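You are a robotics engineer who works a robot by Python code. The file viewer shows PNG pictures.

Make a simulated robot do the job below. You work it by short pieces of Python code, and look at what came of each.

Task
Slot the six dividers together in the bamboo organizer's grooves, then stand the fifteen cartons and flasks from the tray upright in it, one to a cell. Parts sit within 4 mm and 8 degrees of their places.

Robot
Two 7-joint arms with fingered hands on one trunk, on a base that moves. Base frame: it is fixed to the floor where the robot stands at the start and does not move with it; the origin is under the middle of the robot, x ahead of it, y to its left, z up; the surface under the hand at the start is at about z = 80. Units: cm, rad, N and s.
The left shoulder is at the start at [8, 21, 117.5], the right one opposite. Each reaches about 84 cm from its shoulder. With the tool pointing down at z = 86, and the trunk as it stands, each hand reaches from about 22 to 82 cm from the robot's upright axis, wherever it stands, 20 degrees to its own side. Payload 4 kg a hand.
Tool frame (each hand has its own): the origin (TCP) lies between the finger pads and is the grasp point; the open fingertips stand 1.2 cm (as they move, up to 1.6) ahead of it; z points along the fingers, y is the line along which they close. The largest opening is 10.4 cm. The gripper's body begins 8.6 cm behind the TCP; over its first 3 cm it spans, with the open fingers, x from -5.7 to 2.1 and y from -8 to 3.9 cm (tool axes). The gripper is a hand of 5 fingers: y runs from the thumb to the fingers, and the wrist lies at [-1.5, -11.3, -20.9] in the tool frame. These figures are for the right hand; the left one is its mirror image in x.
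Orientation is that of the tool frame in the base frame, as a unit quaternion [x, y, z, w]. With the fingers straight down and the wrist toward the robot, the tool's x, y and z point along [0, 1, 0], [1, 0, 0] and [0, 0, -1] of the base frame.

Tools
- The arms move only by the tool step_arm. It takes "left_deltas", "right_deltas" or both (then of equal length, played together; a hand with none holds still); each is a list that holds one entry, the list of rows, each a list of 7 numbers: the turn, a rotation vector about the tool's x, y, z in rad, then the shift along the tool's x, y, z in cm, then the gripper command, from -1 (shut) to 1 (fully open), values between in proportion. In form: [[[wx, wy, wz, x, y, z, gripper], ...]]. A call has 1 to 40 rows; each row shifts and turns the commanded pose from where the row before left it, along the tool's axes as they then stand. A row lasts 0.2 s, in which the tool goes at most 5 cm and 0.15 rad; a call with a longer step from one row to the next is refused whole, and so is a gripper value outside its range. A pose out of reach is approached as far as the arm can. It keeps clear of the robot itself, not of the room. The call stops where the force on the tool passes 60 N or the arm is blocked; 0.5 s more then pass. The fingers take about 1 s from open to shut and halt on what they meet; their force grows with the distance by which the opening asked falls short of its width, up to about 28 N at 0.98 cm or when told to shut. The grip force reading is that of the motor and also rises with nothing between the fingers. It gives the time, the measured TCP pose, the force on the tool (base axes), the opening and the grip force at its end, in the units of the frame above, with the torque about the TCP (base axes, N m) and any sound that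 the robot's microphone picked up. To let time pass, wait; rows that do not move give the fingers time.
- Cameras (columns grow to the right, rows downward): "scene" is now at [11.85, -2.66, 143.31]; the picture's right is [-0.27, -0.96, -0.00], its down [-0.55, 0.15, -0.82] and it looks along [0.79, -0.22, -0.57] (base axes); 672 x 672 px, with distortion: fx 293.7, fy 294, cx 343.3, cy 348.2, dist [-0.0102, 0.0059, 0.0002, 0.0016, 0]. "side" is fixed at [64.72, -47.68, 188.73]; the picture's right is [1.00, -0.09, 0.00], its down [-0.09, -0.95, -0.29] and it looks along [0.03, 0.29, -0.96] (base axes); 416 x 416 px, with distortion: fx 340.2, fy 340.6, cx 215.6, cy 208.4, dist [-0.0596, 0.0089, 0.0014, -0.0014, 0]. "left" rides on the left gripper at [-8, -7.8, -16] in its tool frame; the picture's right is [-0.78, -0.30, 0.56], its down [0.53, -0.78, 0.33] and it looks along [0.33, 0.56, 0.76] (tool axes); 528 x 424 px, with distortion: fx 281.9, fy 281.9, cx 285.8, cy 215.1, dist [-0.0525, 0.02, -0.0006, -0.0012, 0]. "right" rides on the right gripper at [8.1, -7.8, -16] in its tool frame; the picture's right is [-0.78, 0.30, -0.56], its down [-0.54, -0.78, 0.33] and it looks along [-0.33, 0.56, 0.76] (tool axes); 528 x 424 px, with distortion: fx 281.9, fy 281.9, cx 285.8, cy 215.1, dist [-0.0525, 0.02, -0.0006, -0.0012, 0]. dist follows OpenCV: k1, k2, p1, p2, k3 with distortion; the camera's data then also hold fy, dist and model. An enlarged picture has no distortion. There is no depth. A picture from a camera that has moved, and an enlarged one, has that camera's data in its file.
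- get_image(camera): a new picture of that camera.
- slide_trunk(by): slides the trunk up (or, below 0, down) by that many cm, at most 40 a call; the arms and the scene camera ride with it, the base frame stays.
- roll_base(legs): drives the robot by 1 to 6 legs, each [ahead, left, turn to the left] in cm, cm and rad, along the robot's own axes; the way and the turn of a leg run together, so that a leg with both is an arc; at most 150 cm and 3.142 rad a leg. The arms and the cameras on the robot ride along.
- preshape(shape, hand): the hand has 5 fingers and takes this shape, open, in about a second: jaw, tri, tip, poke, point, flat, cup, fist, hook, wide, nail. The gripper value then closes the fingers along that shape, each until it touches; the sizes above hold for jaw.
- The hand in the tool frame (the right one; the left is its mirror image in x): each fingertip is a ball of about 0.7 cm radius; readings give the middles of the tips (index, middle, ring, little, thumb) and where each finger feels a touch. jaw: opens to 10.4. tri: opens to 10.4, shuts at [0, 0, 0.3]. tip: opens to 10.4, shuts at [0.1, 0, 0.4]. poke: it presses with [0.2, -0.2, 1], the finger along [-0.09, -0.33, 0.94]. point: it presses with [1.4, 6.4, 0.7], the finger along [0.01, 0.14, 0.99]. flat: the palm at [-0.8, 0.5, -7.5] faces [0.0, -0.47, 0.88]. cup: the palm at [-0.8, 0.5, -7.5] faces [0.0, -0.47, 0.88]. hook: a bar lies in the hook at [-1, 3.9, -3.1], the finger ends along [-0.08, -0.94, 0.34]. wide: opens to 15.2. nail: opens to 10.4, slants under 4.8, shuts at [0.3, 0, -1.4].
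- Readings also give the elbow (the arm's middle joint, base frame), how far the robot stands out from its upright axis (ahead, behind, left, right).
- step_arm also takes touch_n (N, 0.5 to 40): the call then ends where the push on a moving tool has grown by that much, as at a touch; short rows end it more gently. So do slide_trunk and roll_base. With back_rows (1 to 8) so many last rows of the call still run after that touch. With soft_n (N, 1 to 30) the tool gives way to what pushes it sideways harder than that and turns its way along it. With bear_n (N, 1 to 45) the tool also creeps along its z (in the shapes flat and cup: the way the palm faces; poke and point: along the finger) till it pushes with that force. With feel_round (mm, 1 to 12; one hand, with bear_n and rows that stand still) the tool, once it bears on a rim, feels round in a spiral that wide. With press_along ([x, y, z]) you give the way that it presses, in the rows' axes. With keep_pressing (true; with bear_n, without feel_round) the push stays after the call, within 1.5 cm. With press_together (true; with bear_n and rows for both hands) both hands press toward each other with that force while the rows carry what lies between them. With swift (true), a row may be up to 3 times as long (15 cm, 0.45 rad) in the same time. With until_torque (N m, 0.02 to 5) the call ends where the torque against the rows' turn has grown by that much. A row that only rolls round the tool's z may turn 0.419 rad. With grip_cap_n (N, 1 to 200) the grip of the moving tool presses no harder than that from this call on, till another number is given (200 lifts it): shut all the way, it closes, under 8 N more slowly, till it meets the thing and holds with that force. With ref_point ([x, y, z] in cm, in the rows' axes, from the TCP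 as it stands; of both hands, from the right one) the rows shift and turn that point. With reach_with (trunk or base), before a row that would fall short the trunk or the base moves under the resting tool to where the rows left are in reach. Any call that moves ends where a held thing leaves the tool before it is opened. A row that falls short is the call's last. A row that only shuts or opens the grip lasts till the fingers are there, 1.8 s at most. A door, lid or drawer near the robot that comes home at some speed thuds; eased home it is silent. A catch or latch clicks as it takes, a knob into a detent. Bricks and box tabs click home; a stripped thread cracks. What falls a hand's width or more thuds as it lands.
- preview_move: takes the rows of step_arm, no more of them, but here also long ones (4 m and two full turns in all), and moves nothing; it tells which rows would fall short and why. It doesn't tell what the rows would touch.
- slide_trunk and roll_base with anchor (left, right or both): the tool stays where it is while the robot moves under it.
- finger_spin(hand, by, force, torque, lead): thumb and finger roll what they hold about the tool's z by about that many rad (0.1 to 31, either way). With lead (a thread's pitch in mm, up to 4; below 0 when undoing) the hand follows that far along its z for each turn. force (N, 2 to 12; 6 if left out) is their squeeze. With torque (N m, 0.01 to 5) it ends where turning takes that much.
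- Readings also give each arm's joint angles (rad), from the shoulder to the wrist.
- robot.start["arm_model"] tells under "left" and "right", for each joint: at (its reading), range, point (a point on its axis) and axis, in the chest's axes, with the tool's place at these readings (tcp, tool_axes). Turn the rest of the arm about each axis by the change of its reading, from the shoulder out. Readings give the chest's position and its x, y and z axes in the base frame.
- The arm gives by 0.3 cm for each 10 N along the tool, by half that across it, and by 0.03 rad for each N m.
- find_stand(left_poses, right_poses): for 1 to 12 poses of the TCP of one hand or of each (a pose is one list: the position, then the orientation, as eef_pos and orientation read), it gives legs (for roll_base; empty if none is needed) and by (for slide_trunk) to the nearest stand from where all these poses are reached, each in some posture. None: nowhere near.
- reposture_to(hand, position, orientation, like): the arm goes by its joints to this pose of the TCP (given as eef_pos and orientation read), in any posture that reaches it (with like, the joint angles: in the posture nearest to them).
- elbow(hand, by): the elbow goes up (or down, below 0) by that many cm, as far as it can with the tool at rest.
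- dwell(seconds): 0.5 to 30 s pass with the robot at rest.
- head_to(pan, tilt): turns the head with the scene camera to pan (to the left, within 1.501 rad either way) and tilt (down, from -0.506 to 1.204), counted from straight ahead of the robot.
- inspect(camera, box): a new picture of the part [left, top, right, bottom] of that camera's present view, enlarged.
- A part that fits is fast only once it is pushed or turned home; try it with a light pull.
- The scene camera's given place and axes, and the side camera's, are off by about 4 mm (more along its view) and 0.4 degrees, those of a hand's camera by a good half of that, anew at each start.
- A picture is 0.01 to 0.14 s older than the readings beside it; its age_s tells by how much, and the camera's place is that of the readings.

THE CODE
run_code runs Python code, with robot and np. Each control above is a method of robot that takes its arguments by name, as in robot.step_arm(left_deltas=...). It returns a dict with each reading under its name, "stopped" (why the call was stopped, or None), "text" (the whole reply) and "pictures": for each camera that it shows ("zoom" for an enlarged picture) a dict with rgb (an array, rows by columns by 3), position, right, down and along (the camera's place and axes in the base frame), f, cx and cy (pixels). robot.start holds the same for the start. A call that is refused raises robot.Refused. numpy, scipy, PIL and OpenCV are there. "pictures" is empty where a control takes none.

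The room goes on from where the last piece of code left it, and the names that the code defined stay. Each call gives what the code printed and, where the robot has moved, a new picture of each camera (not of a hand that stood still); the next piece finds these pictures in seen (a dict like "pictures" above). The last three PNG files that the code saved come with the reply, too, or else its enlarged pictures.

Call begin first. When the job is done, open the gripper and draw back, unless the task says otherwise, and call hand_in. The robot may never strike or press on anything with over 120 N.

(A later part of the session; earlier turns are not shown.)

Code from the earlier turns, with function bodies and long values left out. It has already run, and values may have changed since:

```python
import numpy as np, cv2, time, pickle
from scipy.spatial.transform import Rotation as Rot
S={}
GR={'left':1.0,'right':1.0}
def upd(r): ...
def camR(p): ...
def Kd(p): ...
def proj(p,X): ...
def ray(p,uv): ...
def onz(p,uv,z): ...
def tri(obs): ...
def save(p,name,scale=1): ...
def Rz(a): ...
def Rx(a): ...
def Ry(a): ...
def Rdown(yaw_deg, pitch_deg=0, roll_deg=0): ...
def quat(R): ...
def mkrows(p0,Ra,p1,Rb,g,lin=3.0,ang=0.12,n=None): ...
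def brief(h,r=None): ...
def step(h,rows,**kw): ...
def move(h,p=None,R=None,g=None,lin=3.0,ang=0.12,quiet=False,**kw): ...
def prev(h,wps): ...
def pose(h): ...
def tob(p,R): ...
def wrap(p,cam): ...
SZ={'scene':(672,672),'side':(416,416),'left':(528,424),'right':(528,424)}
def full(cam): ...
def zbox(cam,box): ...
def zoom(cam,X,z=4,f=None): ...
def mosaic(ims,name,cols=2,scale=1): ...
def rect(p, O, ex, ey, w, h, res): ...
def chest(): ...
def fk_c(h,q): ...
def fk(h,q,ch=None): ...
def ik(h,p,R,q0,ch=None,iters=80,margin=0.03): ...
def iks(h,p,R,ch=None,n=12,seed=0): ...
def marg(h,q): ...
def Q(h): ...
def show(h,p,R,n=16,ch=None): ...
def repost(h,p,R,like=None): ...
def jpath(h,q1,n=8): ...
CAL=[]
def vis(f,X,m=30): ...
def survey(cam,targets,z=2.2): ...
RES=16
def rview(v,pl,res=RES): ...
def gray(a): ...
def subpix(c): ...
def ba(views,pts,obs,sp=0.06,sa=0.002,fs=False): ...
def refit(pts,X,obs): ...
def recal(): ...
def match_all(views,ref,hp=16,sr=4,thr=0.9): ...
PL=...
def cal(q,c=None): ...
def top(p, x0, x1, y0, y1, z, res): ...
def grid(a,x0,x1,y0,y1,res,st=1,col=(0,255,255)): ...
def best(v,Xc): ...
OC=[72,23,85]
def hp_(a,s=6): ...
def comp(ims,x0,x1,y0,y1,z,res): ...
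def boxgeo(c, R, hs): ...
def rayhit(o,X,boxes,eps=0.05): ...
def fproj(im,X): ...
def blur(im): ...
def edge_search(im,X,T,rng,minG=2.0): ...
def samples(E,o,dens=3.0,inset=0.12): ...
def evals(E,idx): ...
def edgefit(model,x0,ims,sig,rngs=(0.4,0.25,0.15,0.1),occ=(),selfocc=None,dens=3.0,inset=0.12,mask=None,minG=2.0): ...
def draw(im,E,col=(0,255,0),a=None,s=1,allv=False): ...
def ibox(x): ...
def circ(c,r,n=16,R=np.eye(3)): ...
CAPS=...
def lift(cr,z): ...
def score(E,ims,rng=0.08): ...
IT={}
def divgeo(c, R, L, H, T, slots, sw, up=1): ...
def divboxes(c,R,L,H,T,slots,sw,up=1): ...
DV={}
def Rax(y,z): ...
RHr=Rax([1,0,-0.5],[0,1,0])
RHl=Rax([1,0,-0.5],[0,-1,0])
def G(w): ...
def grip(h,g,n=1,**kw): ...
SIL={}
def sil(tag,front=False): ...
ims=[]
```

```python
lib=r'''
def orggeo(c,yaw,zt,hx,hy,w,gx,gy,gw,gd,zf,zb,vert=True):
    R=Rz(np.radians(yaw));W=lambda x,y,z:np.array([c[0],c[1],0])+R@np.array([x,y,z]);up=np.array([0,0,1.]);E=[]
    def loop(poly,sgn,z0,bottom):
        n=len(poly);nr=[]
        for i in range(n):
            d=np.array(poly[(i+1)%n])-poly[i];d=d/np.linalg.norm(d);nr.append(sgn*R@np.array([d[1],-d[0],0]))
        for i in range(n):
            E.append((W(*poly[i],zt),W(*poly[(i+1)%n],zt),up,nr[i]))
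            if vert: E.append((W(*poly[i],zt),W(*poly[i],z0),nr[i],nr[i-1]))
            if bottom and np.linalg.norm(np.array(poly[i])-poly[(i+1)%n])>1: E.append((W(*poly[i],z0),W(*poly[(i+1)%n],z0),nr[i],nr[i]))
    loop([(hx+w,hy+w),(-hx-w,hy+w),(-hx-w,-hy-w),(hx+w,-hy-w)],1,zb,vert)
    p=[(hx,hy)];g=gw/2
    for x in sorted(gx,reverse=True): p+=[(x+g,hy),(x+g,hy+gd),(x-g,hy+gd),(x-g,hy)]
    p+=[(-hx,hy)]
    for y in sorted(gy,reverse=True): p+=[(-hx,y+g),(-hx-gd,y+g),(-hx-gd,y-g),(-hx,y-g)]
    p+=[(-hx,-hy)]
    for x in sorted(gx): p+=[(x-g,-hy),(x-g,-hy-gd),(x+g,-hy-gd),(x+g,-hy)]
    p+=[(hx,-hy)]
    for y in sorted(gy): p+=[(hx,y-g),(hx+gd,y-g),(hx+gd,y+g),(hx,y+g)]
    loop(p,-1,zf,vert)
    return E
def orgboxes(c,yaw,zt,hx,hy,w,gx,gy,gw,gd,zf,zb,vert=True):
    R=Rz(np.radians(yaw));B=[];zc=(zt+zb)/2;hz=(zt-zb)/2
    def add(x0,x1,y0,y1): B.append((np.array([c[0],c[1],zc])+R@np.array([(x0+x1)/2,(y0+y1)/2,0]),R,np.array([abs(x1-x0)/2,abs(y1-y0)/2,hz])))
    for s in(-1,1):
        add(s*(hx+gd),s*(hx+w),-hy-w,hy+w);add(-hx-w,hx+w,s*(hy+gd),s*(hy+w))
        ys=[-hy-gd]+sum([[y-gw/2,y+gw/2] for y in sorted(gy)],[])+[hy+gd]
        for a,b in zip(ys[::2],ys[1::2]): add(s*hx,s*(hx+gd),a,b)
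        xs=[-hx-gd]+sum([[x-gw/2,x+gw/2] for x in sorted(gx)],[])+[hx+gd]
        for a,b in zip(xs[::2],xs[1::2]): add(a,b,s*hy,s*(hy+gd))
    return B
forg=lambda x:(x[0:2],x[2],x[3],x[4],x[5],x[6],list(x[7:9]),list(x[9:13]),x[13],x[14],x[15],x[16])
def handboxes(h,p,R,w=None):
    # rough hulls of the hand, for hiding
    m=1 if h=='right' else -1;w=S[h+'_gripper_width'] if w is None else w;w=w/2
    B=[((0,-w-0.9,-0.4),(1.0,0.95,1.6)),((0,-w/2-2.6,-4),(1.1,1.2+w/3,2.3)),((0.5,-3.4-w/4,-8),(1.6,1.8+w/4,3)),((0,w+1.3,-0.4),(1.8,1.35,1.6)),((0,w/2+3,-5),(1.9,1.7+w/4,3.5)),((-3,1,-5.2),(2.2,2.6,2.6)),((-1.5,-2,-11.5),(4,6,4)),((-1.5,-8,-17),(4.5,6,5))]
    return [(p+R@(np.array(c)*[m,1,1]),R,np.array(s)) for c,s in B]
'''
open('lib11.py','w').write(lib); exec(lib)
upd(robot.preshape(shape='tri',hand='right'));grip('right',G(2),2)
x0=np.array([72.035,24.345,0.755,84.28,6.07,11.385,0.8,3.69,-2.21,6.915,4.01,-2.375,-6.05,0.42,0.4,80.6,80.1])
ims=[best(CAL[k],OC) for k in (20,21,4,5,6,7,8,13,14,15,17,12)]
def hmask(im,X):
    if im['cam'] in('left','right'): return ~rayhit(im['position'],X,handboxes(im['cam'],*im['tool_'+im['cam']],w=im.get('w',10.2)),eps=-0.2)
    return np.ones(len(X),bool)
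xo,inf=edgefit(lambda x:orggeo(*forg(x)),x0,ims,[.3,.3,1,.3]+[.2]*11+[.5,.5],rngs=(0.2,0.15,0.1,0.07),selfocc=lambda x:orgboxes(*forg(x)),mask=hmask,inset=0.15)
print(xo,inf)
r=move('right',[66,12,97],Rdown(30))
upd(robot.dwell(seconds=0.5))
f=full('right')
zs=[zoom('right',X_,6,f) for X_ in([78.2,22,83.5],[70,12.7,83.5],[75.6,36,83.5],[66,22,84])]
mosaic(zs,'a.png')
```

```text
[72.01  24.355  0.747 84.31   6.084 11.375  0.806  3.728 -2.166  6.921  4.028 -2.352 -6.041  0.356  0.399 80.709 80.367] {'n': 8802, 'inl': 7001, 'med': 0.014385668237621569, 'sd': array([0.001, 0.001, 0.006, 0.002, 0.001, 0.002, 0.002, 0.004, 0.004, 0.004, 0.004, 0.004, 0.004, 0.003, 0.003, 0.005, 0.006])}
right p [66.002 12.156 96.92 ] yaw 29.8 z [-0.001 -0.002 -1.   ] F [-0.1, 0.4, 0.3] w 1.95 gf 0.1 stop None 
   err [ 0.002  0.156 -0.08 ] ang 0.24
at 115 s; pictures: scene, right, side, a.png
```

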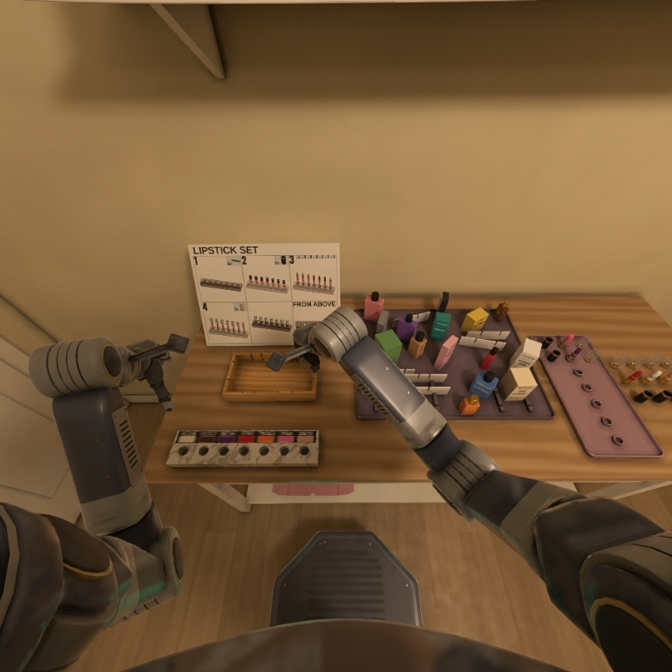

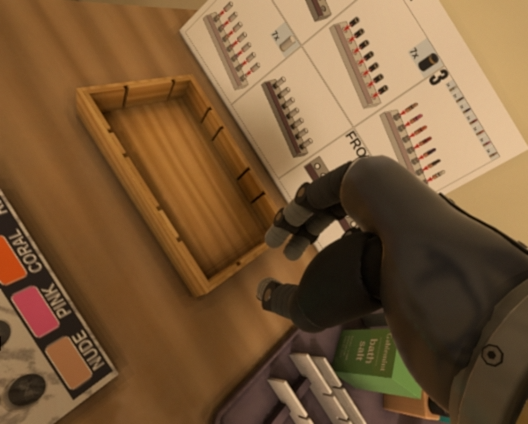

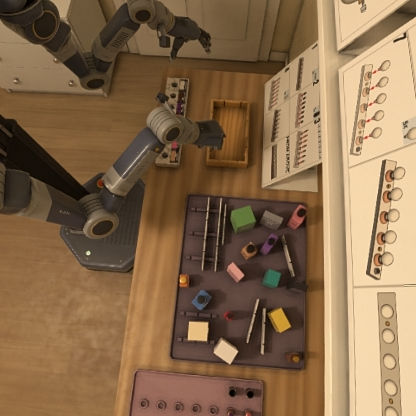

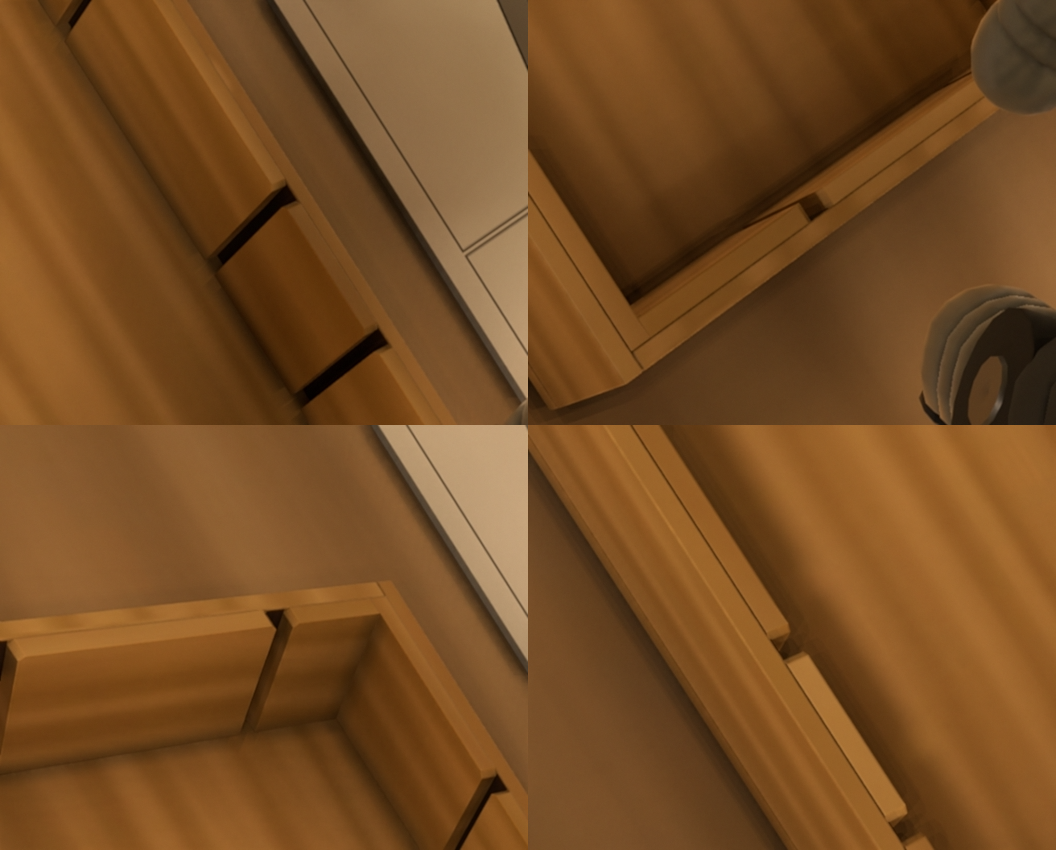

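```python
lib=r'''
XO=xo.copy()
REF={}
def mkref():
    ref=CAL[20]
    for name,pl in PL.items():
        a,src=rview(ref,pl);g=cv2.GaussianBlur(gray(a),(0,0),1.0)
        m=np.zeros(g.shape,np.uint8)
        if name=='card': m[45:440,40:650]=255
        else: m[70:105,75:595]=255
        cs=cv2.goodFeaturesToTrack(g,90 if name=='card' else 25,0.03,16,mask=m,blockSize=9)[:,0].astype(int)
        REF[name]=(g,cs)
def mapobs(im,hp=16,sr=9,thr=0.9):
    out=[]
    for name,pl in PL.items():
        g,cs=REF[name]
        w=lambda c:pl['O']+pl['ex']*(c[0]+.5)/RES+pl['ey']*(c[1]+.5)/RES
        b,ok=rect(im,res=RES,**pl)
        if ok.mean()<0.01: continue
        gb=cv2.GaussianBlur(gray(b),(0,0),1.0);pad=hp+sr
        for c in cs:
            sl=(slice(c[1]-pad,c[1]+pad+1),slice(c[0]-pad,c[0]+pad+1))
            if ok[sl].shape!=(2*pad+1,)*2 or not ok[sl].all(): continue
            s=subpix(cv2.matchTemplate(gb[sl],g[c[1]-hp:c[1]+hp+1,c[0]-hp:c[0]+hp+1],cv2.TM_CCOEFF_NORMED))
            if s is None or s[2]<thr: continue
            out.append((w(c),proj(im,w(c+np.array(s[:2])-sr))[0]))
    return out
def setdv(ims,dv):
    for im in ims: im['dv']=np.array(dv);cal(im)
def locate(ims,E=None,occ=(),usemap=True,rngs=(0.25,0.12,0.07),sa=0.003,sp=0.1):
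    # refine the common pose of pictures from one camera at one instant
    dv=np.zeros(6);setdv(ims,dv);sig=np.array([sa]*3+[sp]*3)
    for i,rng in enumerate(rngs):
        if usemap and i<2: M=[(im,mapobs(im,sr=9 if i==0 else 3)) for im in ims];M=[(im,np.array([a for a,b in o]),np.array([b for a,b in o])) for im,o in M if len(o)]
        elif not usemap: M=[]
        D=[]
        if E is not None:
            for im in ims:
                idx=samples(E,im['position'],3,0.15);X,T=evals(E,idx)
                tgt,n,sc,ok,g=edge_search(im,X,T,rng)
                ok&=~rayhit(im['position'],X,list(occ),eps=0.02)
                if ok.sum(): D.append((im,X[ok],tgt[ok],n[ok],sc[ok]))
        def res(d):
            setdv(ims,d);r=[np.zeros(0)];s=[np.zeros(0)]
            for im,X,uv in M:
                u,z=fproj(im,X);e=((u-uv)*z[:,None]/im['f']).ravel();r.append(e);s.append(np.full(len(e),0.012))
            for im,X,tgt,n,sc in D:
                r.append(((fproj(im,X)[0]-tgt)*n).sum(1)*sc);s.append(np.full(len(X),0.06))
            return np.concatenate(r),np.concatenate(s)
        for it in range(5):
            r,s=res(dv)
            if len(r)==0: return dv,dict(n=0)
            J=np.array([(res(dv+np.eye(6)[k]*1e-5)[0]-r)/1e-5 for k in range(6)]).T
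            k_=max(rng/4,0.015);w=1/(1+(r/k_)**2)/s**2
            H=J.T@(J*w[:,None])+np.diag(1/sig**2);dv=dv-np.linalg.solve(H,J.T@(w*r)+dv/sig**2)
    r,s=res(dv)
    return dv,dict(nmap=int((s<0.05).sum()/2),nedge=int((s>0.05).sum()),med=round(float(np.median(np.abs(r))),4),sd=np.sqrt(np.diag(np.linalg.inv(H)))[3:])
def truetool(im):
    p,R=im['tool_'+im['cam']];d=im.get('dv',np.zeros(6))
    return p+d[3:],Rot.from_rotvec(d[:3]).as_matrix()@R
def rvd(R): return np.degrees(Rot.from_matrix(R).as_rotvec())
'''
open('lib12.py','w').write(lib); exec(lib); mkref()
def measure():
    f=full('right');ims=[zbox('right',[170,0,400,185]),zbox('right',[0,200,200,360])]
    dv,inf=locate(ims);return truetool(ims[0]),inf
(p0,Ra),inf=measure();print(p0,pose('right')[0],inf)
cum=np.zeros(6)
for row in [[0]*6,[0]*6,[0,0,0,.05,0,0],[0,0,0,.05,0,0],[0,0,0,.1,0,0],[0,0,0,-.05,0,0],[0,0,0,-.05,0,0],[0,0,0,0,.1,0],[0,0,0,0,-.1,0],[0,0,.005,0,0,0],[0,0,-.005,0,0,0],[0,0,0,0,0,1],[0,0,0,0,0,1],[0,0,0,0,0,-2]]:
    r=step('right',[[*row,GR['right']]]);cum+=row
    (p,R),inf=measure();pr,Rr=pose('right')
    print('cmd',cum[3:],np.degrees(cum[:3]).round(2),'true',Ra.T@(p-p0),rvd(Ra.T@R).round(2),'read',Ra.T@(pr-p0),S['time_s'])
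```

```text
[66.049 12.161 96.919] [65.994 12.144 96.92 ] {'nmap': 50, 'nedge': 0, 'med': 0.0021, 'sd': array([0.012, 0.005, 0.019])}
cmd [0. 0. 0.] [0. 0. 0.] true [ 0.009 -0.011 -0.   ] [ 0.  0. -0.] read [ 0.017 -0.066 -0.001] 115.2
cmd [0. 0. 0.] [0. 0. 0.] true [ 0.003 -0.013  0.011] [ 0. -0. -0.] read [ 0.017 -0.066  0.009] 115.5
cmd [0.05 0.   0.  ] [0. 0. 0.] true [ 0.01  -0.009 -0.002] [0. 0. 0.] read [ 0.017 -0.066 -0.001] 115.8
cmd [0.1 0.  0. ] [0. 0. 0.] true [ 0.075 -0.097 -0.061] [-0.   -0.11  0.09] read [ 0.169 -0.075 -0.02 ] 116.3
cmd [0.2 0.  0. ] [0. 0. 0.] true [ 0.09  -0.106 -0.061] [-0.   -0.12  0.09] read [ 0.172 -0.084 -0.02 ] 116.6
cmd [0.15 0.   0.  ] [0. 0. 0.] true [ 0.084 -0.113 -0.061] [ 0.   -0.12  0.09] read [ 0.172 -0.084 -0.02 ] 116.9
cmd [0.1 0.  0. ] [0. 0. 0.] true [ 0.092 -0.11  -0.061] [ 0.   -0.12  0.09] read [ 0.172 -0.084 -0.02 ] 117.2
cmd [0.1 0.1 0. ] [0. 0. 0.] true [ 0.161  0.068 -0.128] [-0.03 -0.15  0.08] read [ 0.219 -0.036 -0.09 ] 117.6
cmd [0.1 0.  0. ] [0. 0. 0.] true [ 0.142  0.075 -0.135] [-0.03 -0.14  0.09] read [ 0.206 -0.03  -0.09 ] 117.9
cmd [0.1 0.  0. ] [0.   0.   0.29] true [ 0.149  0.063 -0.131] [-0.03 -0.14  0.09] read [ 0.209 -0.039 -0.09 ] 118.2
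cmd [0.1 0.  0. ] [0. 0. 0.] true [ 0.147  0.071 -0.118] [-0.02 -0.14  0.08] read [ 0.209 -0.039 -0.08 ] 118.5
cmd [0.1 0.  1. ] [0. 0. 0.] true [-0.127 -0.308  0.986] [ 0.13 -0.24  0.16] read [-0.064 -0.296  0.928] 119.1
cmd [0.1 0.  2. ] [0. 0. 0.] true [ 0.073 -0.221  2.007] [ 0.1  -0.16  0.15] read [ 0.093 -0.303  2.019] 119.6
cmd [0.1 0.  0. ] [0. 0. 0.] true [-0.095 -0.357 -0.102] [ 0.01 -0.16  0.11] read [-0.009 -0.288 -0.111] 120.2
at 120 s; pictures: scene, side, 323_zoom.png, 326_zoom.png, 327_zoom.png
```

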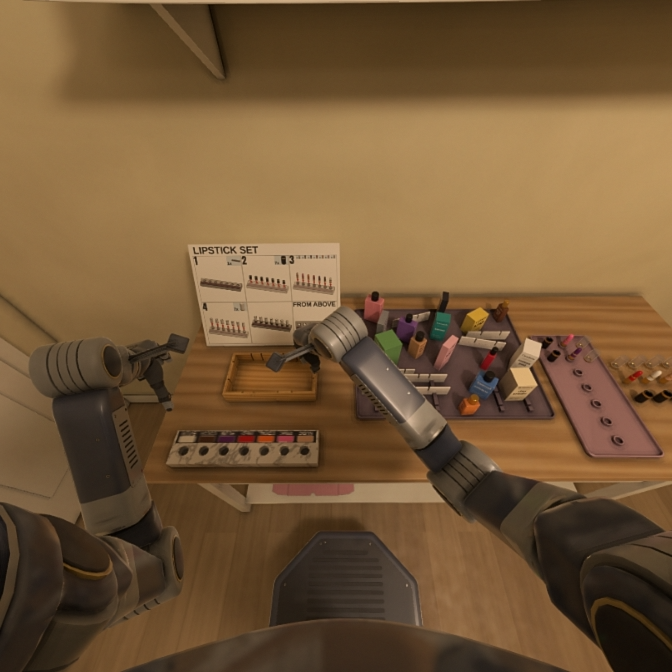

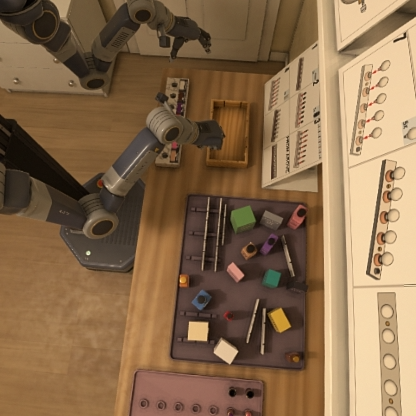

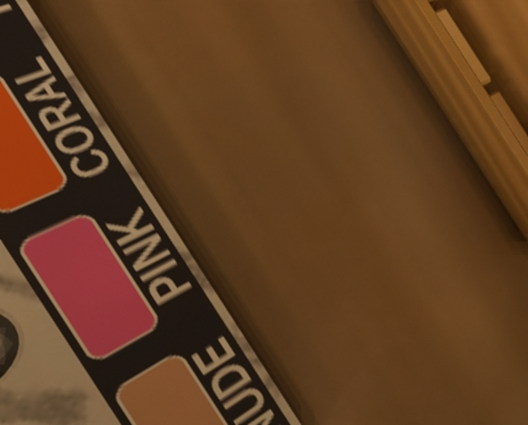

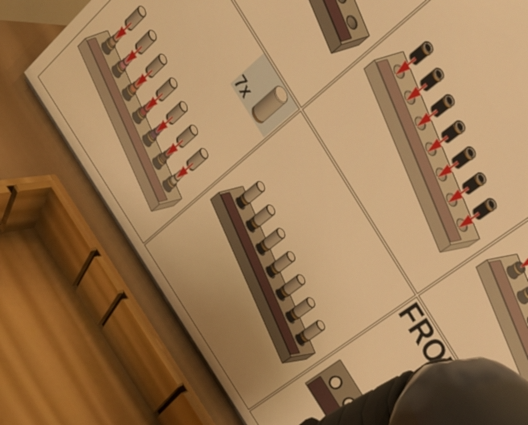

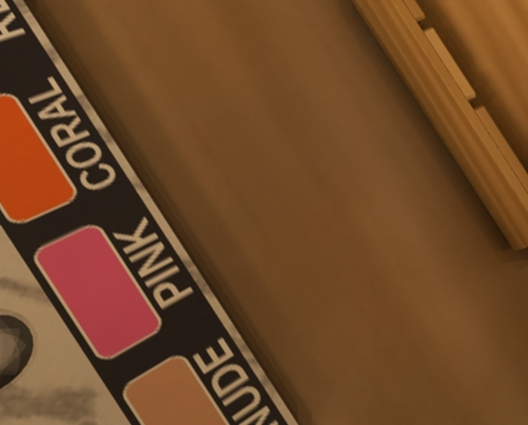

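```python
def test(tag,rows,**kw):
    global cum
    r=step('right',[[*row,GR['right']] for row in rows],**kw);cum+=np.sum(rows,0)
    (p,R),inf=measure();pr,Rr=pose('right')
    print(tag.ljust(10),'cmd',cum[3:],'true-cmd',Ra.T@(p-p0)-cum[3:],(rvd(Ra.T@R)-np.degrees(cum[:3])).round(2),'read-true',Ra.T@(pr-p),S['time_s'],np.round(Q('right'),3))
Z=[0]*6
test('still',[Z]*8)
test('slow dn',[[0,0,0,0,0,.1]]*10)
test('still',[Z]*8)
test('slow dn',[[0,0,0,0,0,.1]]*5)
test('slow dn',[[0,0,0,0,0,.1]]*5)
test('slow up',[[0,0,0,0,0,-.2]]*10)
test('touch dn',[[0,0,0,0,0,.1]]*5,touch_n=3)
test('touch dn',[[0,0,0,0,0,.1]]*5,touch_n=3)
test('slow x',[[0,0,0,.05,0,0]]*4+[Z]*3)
test('slow -x',[[0,0,0,-.05,0,0]]*4+[Z]*3)
test('slow y',[[0,0,0,0,.05,0]]*4+[Z]*3)
test('slow y',[[0,0,0,0,.05,0]]*4+[Z]*3)
test('slow -y',[[0,0,0,0,-.05,0]]*4+[Z]*3)
test('slow -y',[[0,0,0,0,-.05,0]]*4+[Z]*3)
test('rot',[[0,0,0.003,0,0,0]]*4+[Z]*3)
test('-rot',[[0,0,-0.003,0,0,0]]*4+[Z]*3)
save(seen['side'],'a.png',0.3)
```

```text
still      cmd [0.1 0.  0. ] true-cmd [-0.219 -0.34  -0.085] [ 0.01 -0.16  0.1 ] read-true [ 0.084  0.064 -0.007] 121.9 [-0.222  0.586 -0.539  1.508  0.136 -1.384  0.278]
slow dn    cmd [0.1 0.  1. ] true-cmd [-0.106 -0.133 -0.133] [-0.02 -0.14  0.04] read-true [ 0.049 -0.104  0.032] 124.3 [-0.222  0.572 -0.543  1.492  0.129 -1.356  0.278]
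still      cmd [0.1 0.  1. ] true-cmd [-0.108 -0.135 -0.13 ] [-0.02 -0.14  0.04] read-true [ 0.051 -0.102  0.028] 125.9 [-0.222  0.572 -0.543  1.494  0.129 -1.356  0.278]
slow dn    cmd [0.1 0.  1.5] true-cmd [-0.078 -0.018 -0.32 ] [-0.01 -0.05  0.06] read-true [0.019 0.015 0.169] 127.1 [-0.223  0.567 -0.543  1.482  0.126 -1.34   0.278]
slow dn    cmd [0.1 0.  2. ] true-cmd [-0.186 -0.16  -0.358] [ 0.02 -0.18 -0.02] read-true [0.041 0.009 0.117] 128.3 [-0.22   0.555 -0.545  1.48   0.122 -1.326  0.274]
slow up    cmd [0.1 0.  0. ] true-cmd [-0.185 -0.141 -0.148] [-0.1  -0.09  0.13] read-true [ 0.173 -0.123  0.067] 130.6 [-0.225  0.588 -0.536  1.506  0.136 -1.384  0.276]
touch dn   cmd [0.1 0.  0.5] true-cmd [-0.021 -0.036 -0.251] [-0.06 -0.02  0.07] read-true [-0.026 -0.016  0.02 ] 132.0 [-0.223  0.579 -0.538  1.499  0.133 -1.368  0.276]
touch dn   cmd [0.1 0.  1. ] true-cmd [ 0.011 -0.126 -0.205] [-0.05 -0.13  0.11] read-true [0.001 0.02  0.114] 133.5 [-0.225  0.572 -0.539  1.492  0.127 -1.354  0.276]
slow x     cmd [0.3 0.  1. ] true-cmd [-0.11  -0.136 -0.054] [-0.04 -0.16  0.02] read-true [ 0.037 -0.023  0.004] 135.0 [-0.23   0.571 -0.539  1.494  0.124 -1.356  0.283]
slow -x    cmd [0.1 0.  1. ] true-cmd [-0.14  -0.078 -0.081] [ 0.04 -0.16  0.13] read-true [ 0.125 -0.101  0.   ] 136.5 [-0.225  0.571 -0.538  1.494  0.127 -1.356  0.276]
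slow y     cmd [0.1 0.2 1. ] true-cmd [-0.049 -0.23   0.046] [-0.   -0.12  0.17] read-true [ 0.074  0.036 -0.056] 138.0 [-0.227  0.578 -0.538  1.484  0.129 -1.351  0.276]
slow y     cmd [0.1 0.4 1. ] true-cmd [-0.072 -0.217 -0.158] [ 0.04 -0.1   0.16] read-true [0.061 0.012 0.078] 139.5 [-0.229  0.583 -0.536  1.475  0.131 -1.347  0.276]
slow -y    cmd [0.1 0.2 1. ] true-cmd [-0.031 -0.275  0.053] [ 0.05 -0.03  0.11] read-true [ 0.002 -0.003 -0.133] 141.0 [-0.227  0.576 -0.536  1.485  0.129 -1.353  0.274]
slow -y    cmd [0.1 0.  1. ] true-cmd [-0.282 -0.106 -0.102] [ 0.01 -0.08  0.06] read-true [0.088 0.011 0.02 ] 142.5 [-0.223  0.569 -0.538  1.496  0.127 -1.356  0.274]
rot        cmd [0.1 0.  1. ] true-cmd [-0.355 -0.149 -0.204] [ 0.08 -0.24 -0.06] read-true [0.149 0.061 0.092] 144.0 [-0.227  0.571 -0.538  1.496  0.12  -1.36   0.284]
-rot       cmd [0.1 0.  1. ] true-cmd [-0.246 -0.097 -0.136] [ 0.05 -0.22  0.04] read-true [0.03  0.005 0.084] 145.5 [-0.225  0.571 -0.538  1.494  0.127 -1.358  0.274]
at 146 s; pictures: scene, right, side, a.png
```

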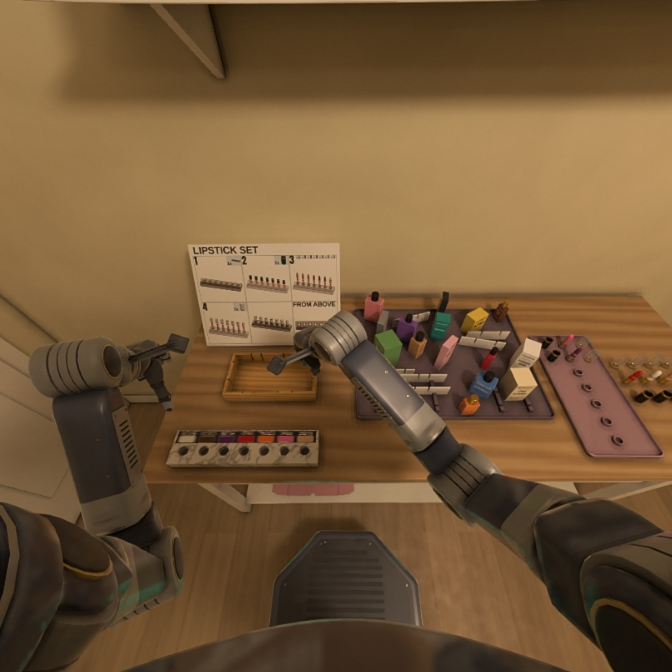

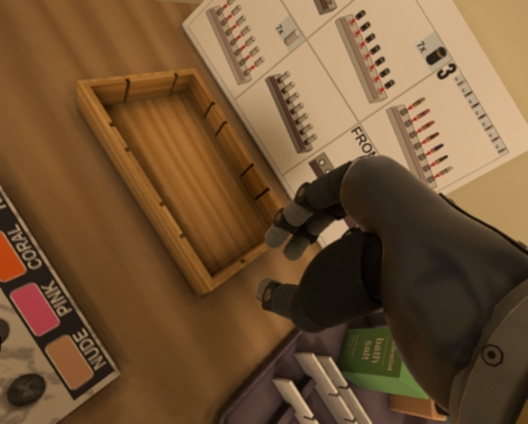

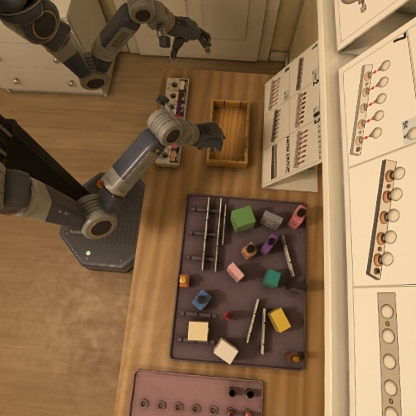

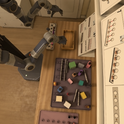

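```python
(p1,R1),inf=measure();tot=0
for by,kw in [(-0.3,{}),(-0.5,{}),(-1,{'touch_n':3}),(-1,{'touch_n':3}),(0.1,{}),(2.7,{})]:
    r=upd(robot.slide_trunk(by=by,**kw));tot+=by
    (p,R),inf=measure()
    print(by,'true-cmd',p-p1-[0,0,tot],rvd(R@R1.T).round(2),S['time_s'],r['stopped'],Q('right'),S['chest position'])
print(r['text'])
save(seen['side'],'a.png',0.3)
```

```text
-0.3 true-cmd [-0.097  0.207 -0.031] [0.04 0.06 0.02] 146.1 None [-0.225  0.567 -0.538  1.489  0.126 -1.349  0.274] [16.74, 1.13, 129.27]
-0.5 true-cmd [-0.067  0.045  0.076] [-0.05  0.    0.05] 146.9 None [-0.216  0.574 -0.55   1.494  0.133 -1.358  0.279] [16.7, 1.21, 128.71]
-1 true-cmd [-0.178  0.08   0.1  ] [0.06 0.01 0.08] 148.2 None [-0.215  0.572 -0.555  1.489  0.133 -1.351  0.283] [16.76, 1.31, 127.96]
-1 true-cmd [-0.295  0.018 -0.027] [-0.04  0.04  0.06] 149.4 None [-0.211  0.574 -0.557  1.494  0.134 -1.358  0.283] [16.61, 1.24, 126.69]
0.1 true-cmd [-0.299  0.005 -0.1  ] [-0.04  0.04  0.06] 150.0 None [-0.211  0.574 -0.557  1.496  0.134 -1.358  0.283] [16.61, 1.23, 126.7]
2.7 true-cmd [-0.037  0.088  0.023] [-0.    0.03  0.05] 151.0 None [-0.215  0.579 -0.553  1.496  0.136 -1.365  0.283] [16.65, 1.16, 129.16]
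time_s: 151.0
left_eef_pos: [63.9, 29.4, 102.14]
left_orientation: [0.609, 0.793, 0.001, -0.004]
left_contact_force: [-0.3, -0.4, 0.6]
left_torque: [0.01, -0.01, 0.01]
left_gripper_width: 10.22
left_grip_force: 0.1
left_shape: tri
left_fingertips: [[-0.81, 5.8, 0.31], [0.95, 5.84, 0.38], [2.48, -0.7, -5.4], [3.58, -0.73, -6.26], [-0.04, -5.98, 0.15]]
left_joint angles: [1.045, 0.349, -0.66, 2.105, 0.15, -1.73, 0.166]
left_elbow: [32.77, 28.07, 100.43]
right_eef_pos: [66.97, 0.44, 96.01]
right_orientation: [0.575, 0.818, 0.0, 0.0]
right_contact_force: [0.5, -0.2, -0.3]
right_torque: [0.01, 0.0, -0.02]
right_gripper_width: 1.95
right_grip_force: 0.0
right_shape: tri
right_fingertips: [[0.96, 1.71, 0.42], [-0.9, 1.66, 0.33], [-2.5, -0.65, -5.51], [-3.62, -0.81, -6.18], [-0.01, -1.85, 0.3]]
right_joint angles: [-0.215, 0.579, -0.553, 1.496, 0.136, -1.365, 0.283]
right_elbow: [35.52, -21.51, 102.94]
trunk travel left (down, up): [-67.0, 17.0]
robot x, y, heading: [16.38, 1.22, -0.178]
stands out: [55.5, 27.0, 42.8, 28.6]
chest position: [16.65, 1.16, 129.16]
chest axes: [[0.9844, -0.176, -0.0024], [0.176, 0.9844, -0.001], [0.0026, 0.0006, 1.0]]
head pan, tilt: [-0.002, 0.901]
at 151 s; pictures: scene, side, a.png
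```

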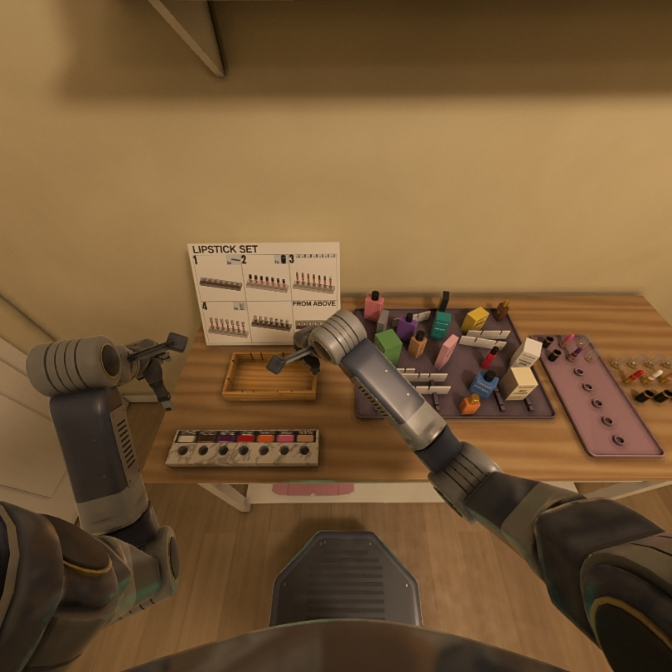

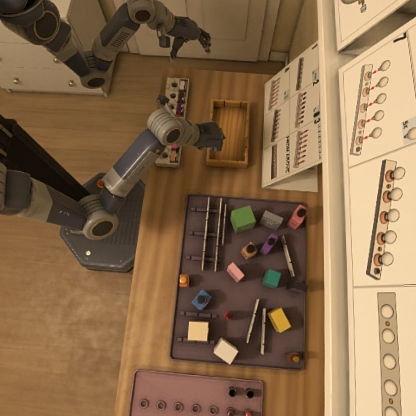

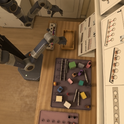

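```python
lib=r'''
DL=dict(L=23.43,H=3.55,T=0.31,slots=[6.925,4.03,-2.35,-6.04],sw=0.40)
DS=dict(L=12.85,H=3.55,T=0.31,slots=[3.73,-2.165],sw=0.40)
def dE(D,c,R,up=1): return divgeo(c,R,D['L'],D['H'],D['T'],D['slots'],D['sw'],up)
def dB(D,c,R,up=1): return divboxes(c,R,D['L'],D['H'],D['T'],D['slots'],D['sw'],up)
# world state of dividers: (D,c,R); local +z is the slotted side
WD={}
for k,x in DV.items():
    c=np.array([x[0],x[1],82.355]);yaw=x[2]+(180 if k in('L2','S1','S3','S4') else 0)
    WD[k]=(DL if k[0]=='L' else DS,c,Rz(np.radians(yaw)))
def static(excl=()):
    E=[];B=[]
    for k,(D,c,R) in WD.items():
        if k not in excl: E+=dE(D,c,R);B+=dB(D,c,R)
    for k,x in IT.items():
        if k not in excl:
            B.append(ibox(x))
            if k not in CAPS: E+=boxgeo(*ibox(x))
    return E,B
def hb(im=None):
    return sum([handboxes(h,*pose(h)) for h in('left','right')],[])
def fit6(geo,boxes,c0,R0,ims,occ=(),rngs=(0.4,0.25,0.12,0.07),sig=(.1,.1,.1,.5,.5,.5),dens=3):
    f=lambda x:(c0+x[3:],Rot.from_rotvec(x[:3]).as_matrix()@R0)
    x,inf=edgefit(lambda x:geo(*f(x)),np.zeros(6),ims,sig,rngs=rngs,occ=occ,selfocc=lambda x:boxes(*f(x)),dens=dens)
    return *f(x),inf
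def fitdiv(D,c0,R0,ims,occ=(),**kw): return fit6(lambda c,R:dE(D,c,R),lambda c,R:dB(D,c,R),c0,R0,ims,occ,**kw)
def rel(h,dp=(0,0,0),drv=(0,0,0),g=None,n=None,lin=0.5,still=0,**kw):
    # shift/turn of the commanded pose, given in world axes (cm, deg)
    p,R=pose(h);g=GR[h] if g is None else g
    rows=mkrows(p,R,p+np.array(dp,float),Rot.from_rotvec(np.radians(drv)).as_matrix()@R,g,lin=lin,ang=0.05,n=n)
    return step(h,rows+[[0]*6+[g]]*still,**kw)
def tips(h): print(h,'w',S[h+'_gripper_width'],'gf',S[h+'_grip_force'],S[h+'_fingertips'],[ (k,v) for k,v in S.items() if h in k and 'touch' in k])
def upd(r):
    for k in [k for k in S if 'touch' in k or 'sound' in k]: del S[k]
    for k,v in r.items():
        if k not in('pictures','text'): S[k]=v
    for l in r.get('text','').split('\n'):
        if any(w in l.lower() for w in('sound','heard','thud','click','microphone')): print('>>',l)
    return r
'''
open('lib13.py','w').write(lib); exec(lib)
grip('right',G(1.7),2)
r=move('right',[66,-8,98],Rdown(0),quiet=True)
r=move('right',[67.22,-12.2,86.6],Rdown(-0.1),lin=2)
upd(robot.dwell(seconds=0.5));tips('right')
f=full('right');ims=[zbox('right',[100,100,364,312]),zbox('right',[0,0,264,212]),zbox('right',[120,212,384,424])]
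E,B=static()
dv,inf=locate(ims,E,B+hb(),usemap=False);print(dv,inf,truetool(ims[0])[0])
mosaic([draw(i,E) for i in ims]+[f],'a.png')
```

```text
right p [ 67.256 -12.003  86.77 ] yaw 0.0 z [ 0.001  0.002 -1.   ] F [-0.4, 0.0, 0.2] w 1.44 gf 0.0 stop None 
   err [0.036 0.197 0.17 ] ang 0.17
right w 1.44 gf 0.1 [[0.79, 1.44, 0.4], [-0.86, 1.53, 0.43], [-2.51, -0.7, -5.48], [-3.7, -0.75, -6.2], [-0.04, -1.58, 0.29]] []
[ 0.002 -0.003  0.001  0.027  0.046  0.053] {'nmap': 0, 'nedge': 925, 'med': 0.0129, 'sd': array([0.011, 0.009, 0.022])} [ 67.153 -12.254  86.713]
at 156 s; pictures: scene, right, side, a.png
```

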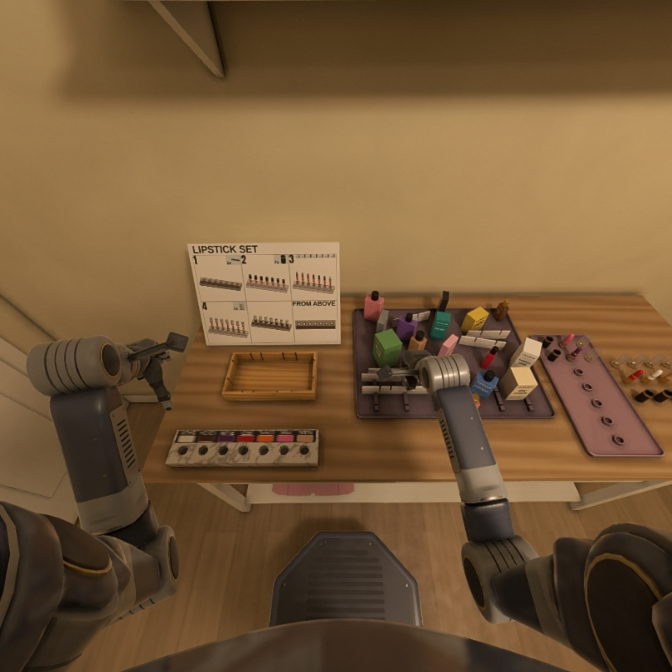

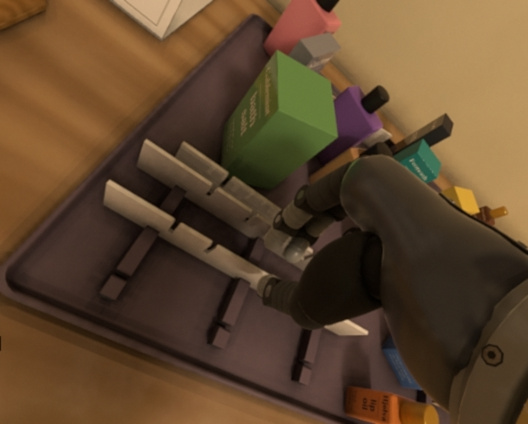

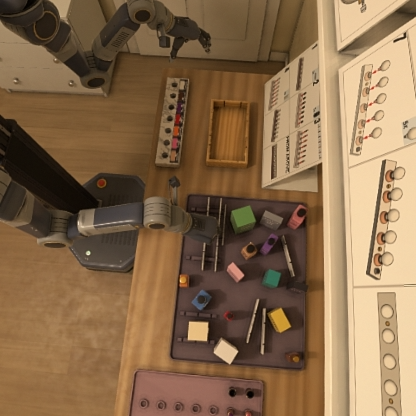

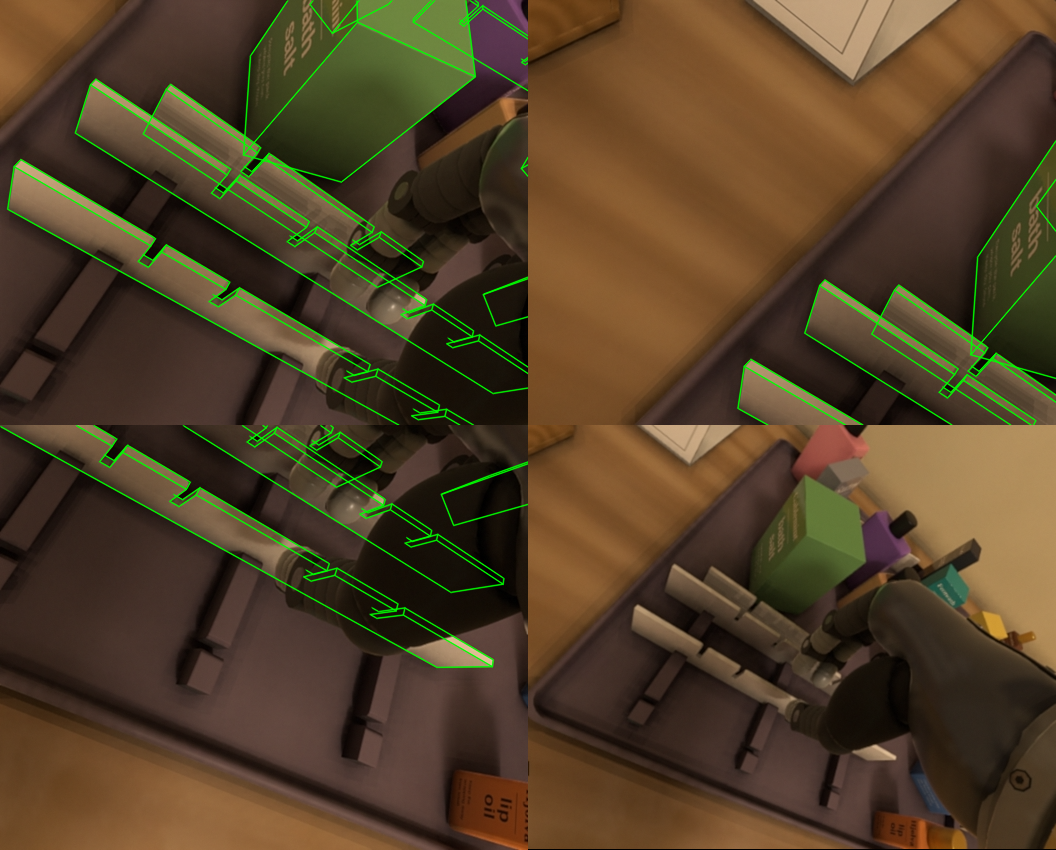

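```python
r=rel('right',[0.02,0,-3.1],lin=0.4,touch_n=4);brief('right')
if not r['stopped']:
    r=grip('right',-1,3);tips('right');brief('right');print(r['text'])
```

```text
right p [ 67.173 -12.049  83.69 ] yaw 0.0 z [ 0.  0. -1.] F [-1.0, 0.0, 0.8] w 1.44 gf 0.2 stop None 
right w 0.01 gf 28.0 [[1.05, 0.44, 0.45], [-0.94, 0.62, 0.24], [-2.35, -0.65, -6.16], [-3.64, -0.69, -6.7], [-0.03, -0.58, 0.26]] [('right_touch', [[0.97, 0.06, 0.4], [-0.98, 0.16, 0.3], None, None, [0.01, -0.12, 0.18]])]
right p [ 67.214 -12.052  83.7  ] yaw 0.0 z [ 0.001  0.002 -1.   ] F [0.0, -0.6, 0.6] w 0.01 gf 28.0 stop None 
time_s: 159.8
left_eef_pos: [63.91, 29.35, 102.17]
left_orientation: [0.609, 0.793, 0.002, -0.004]
left_contact_force: [0.2, 0.3, -0.5]
left_mean force: [-0.06, 0.01, 0.01]
left_torque: [0.02, 0.01, 0.03]
left_gripper_width: 10.22
left_grip_force: 0.1
left_shape: tri
left_fingertips: [[-0.81, 5.8, 0.31], [0.95, 5.84, 0.38], [2.48, -0.7, -5.4], [3.58, -0.73, -6.26], [-0.04, -5.98, 0.15]]
left_joint angles: [1.045, 0.351, -0.66, 2.103, 0.15, -1.73, 0.166]
left_elbow: [32.6, 27.88, 100.64]
right_eef_pos: [64.1, -23.54, 83.7]
right_orientation: [0.766, 0.643, 0.001, 0.0]
right_contact_force: [0.0, -0.6, 0.6]
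right_mean force: [0.28, -0.02, 0.15]
right_torque: [-0.01, -0.03, 0.05]
right_gripper_width: 0.01
right_grip_force: 28.0
right_shape: tri
right_fingertips: [[1.05, 0.44, 0.45], [-0.94, 0.62, 0.24], [-2.35, -0.65, -6.16], [-3.64, -0.69, -6.7], [-0.03, -0.58, 0.26]]
right_touch: [[0.97, 0.06, 0.4], [-0.98, 0.16, 0.3], -, -, [0.01, -0.12, 0.18]]
right_joint angles: [0.187, 0.15, -0.337, 1.538, -0.052, -1.037, 0.173]
right_elbow: [22.68, -22.57, 99.44]
right joints allow a turn about the tool's z of: [2.793, -2.793]
trunk travel left (down, up): [-67.0, 17.0]
robot x, y, heading: [16.38, 1.22, -0.178]
stands out: [56.0, 27.0, 42.7, 28.5]
chest position: [16.68, 1.23, 129.29]
chest axes: [[0.9844, -0.176, -0.002], [0.176, 0.9844, -0.0004], [0.0021, 0.0001, 1.0]]
head pan, tilt: [-0.002, 0.901]
at 160 s; pictures: scene, right, side
```

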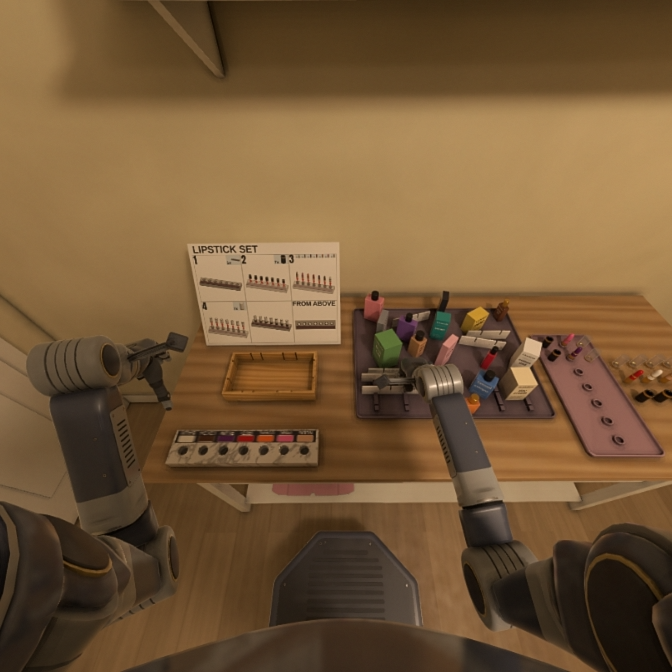

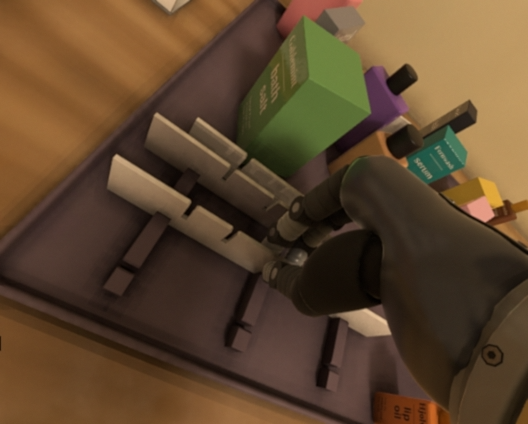

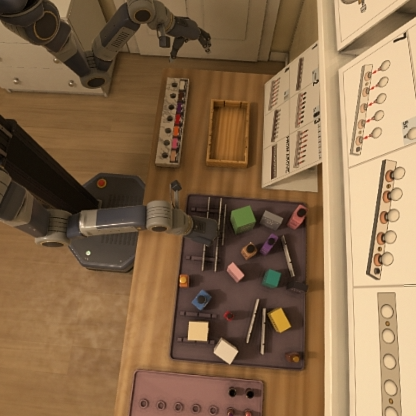

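```python
lib=r'''
HELD={}
def sethold(h,k,c,R,tp=None):
    p,Rt=pose(h) if tp is None else tp; HELD[h]=(k,Rt.T@(c-p),Rt.T@R)
def heldpose(h,tp=None):
    p,Rt=pose(h) if tp is None else tp; k,c,R=HELD[h]; return p+Rt@c,Rt@R
def cover(cam,Xs,zmax=5,zmin=1.6,pad=22,f=None):
    f=full(cam) if f is None else f
    uv=proj(f,np.array(Xs));W,H=SZ[cam]
    lo=np.clip(uv.min(0)-pad,0,[W,H]);hi=np.clip(uv.max(0)+pad,0,[W,H])
    w=np.clip(max(hi[0]-lo[0],(hi[1]-lo[1])*W/H),W/zmax,W/zmin);hh=w*H/W;c=(lo+hi)/2
    l=np.clip(c[0]-w/2,0,W-w);t=np.clip(c[1]-hh/2,0,H-hh)
    return zbox(cam,[l,t,l+w,t+hh])
def corners(c,R,hs): return np.array([c+R@(np.array([a,b,d])*hs) for a in(-1,1) for b in(-1,1) for d in(-1,1)])
def divends(D,c,R):
    return [corners(c+R[:,0]*s*D['L']/4,R,np.array([D['L']/4,D['T']/2,D['H']/2])) for s in(-1,1)]
def inhand(h,rngs=(0.8,0.5,0.25,0.12,0.07),name='a.png',cams=()):
    k=HELD[h][0];D=WD[k][0];c,R=heldpose(h);f=full(h)
    ims=[cover(h,Xs,f=f) for Xs in divends(D,c,R)]
    oth=[cover(cm,np.vstack(divends(D,c,R)),pad=8,zmax=6) for cm in cams]
    c,R,inf=fitdiv(D,c,R,ims+oth,occ=hb(),rngs=rngs)
    sethold(h,k,c,R);_,ct,Rt=HELD[h]
    print('in hand c',ct,'x',Rt[:,0],'z',Rt[:,2],inf)
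    if name: mosaic([draw(i,dE(D,c,R)) for i in ims+oth],name)
'''
open('lib14.py','w').write(lib); exec(lib)
sethold('right','L1',*WD['L1'][1:])
r=rel('right',[0,0,2],lin=0.4);brief('right')
r=rel('right',[0,0,4],lin=1,still=2);brief('right');tips('right')
inhand('right',cams=('scene','side'))
```

```text
right p [ 67.282 -12.09   85.53 ] yaw 0.0 z [ 0.001  0.002 -1.   ] F [0.5, 0.4, 0.7] w 0.01 gf 27.5 stop None 
right p [ 67.177 -12.129  89.52 ] yaw 0.0 z [ 0.002 -0.001 -1.   ] F [0.2, 0.5, -0.3] w 0.01 gf 28.2 stop None 
right w 0.01 gf 28.2 [[0.87, 0.51, 0.4], [-0.89, 0.57, 0.33], [-2.51, -0.38, -6.6], [-3.69, -0.64, -7.15], [-0.03, -0.58, 0.26]] [('right_touch', [[0.95, 0.15, 0.37], [-0.88, 0.11, 0.3], None, None, [0.01, -0.13, 0.28]])]
in hand c [-0.188  0.008  1.01 ] x [1.    0.008 0.025] z [ 0.025  0.081 -0.996] {'n': 407, 'inl': 312, 'med': 0.01397914659571674, 'sd': array([0.002, 0.002, 0.001, 0.007, 0.006, 0.02 ])}
at 163 s; pictures: scene, right, side, a.png
```

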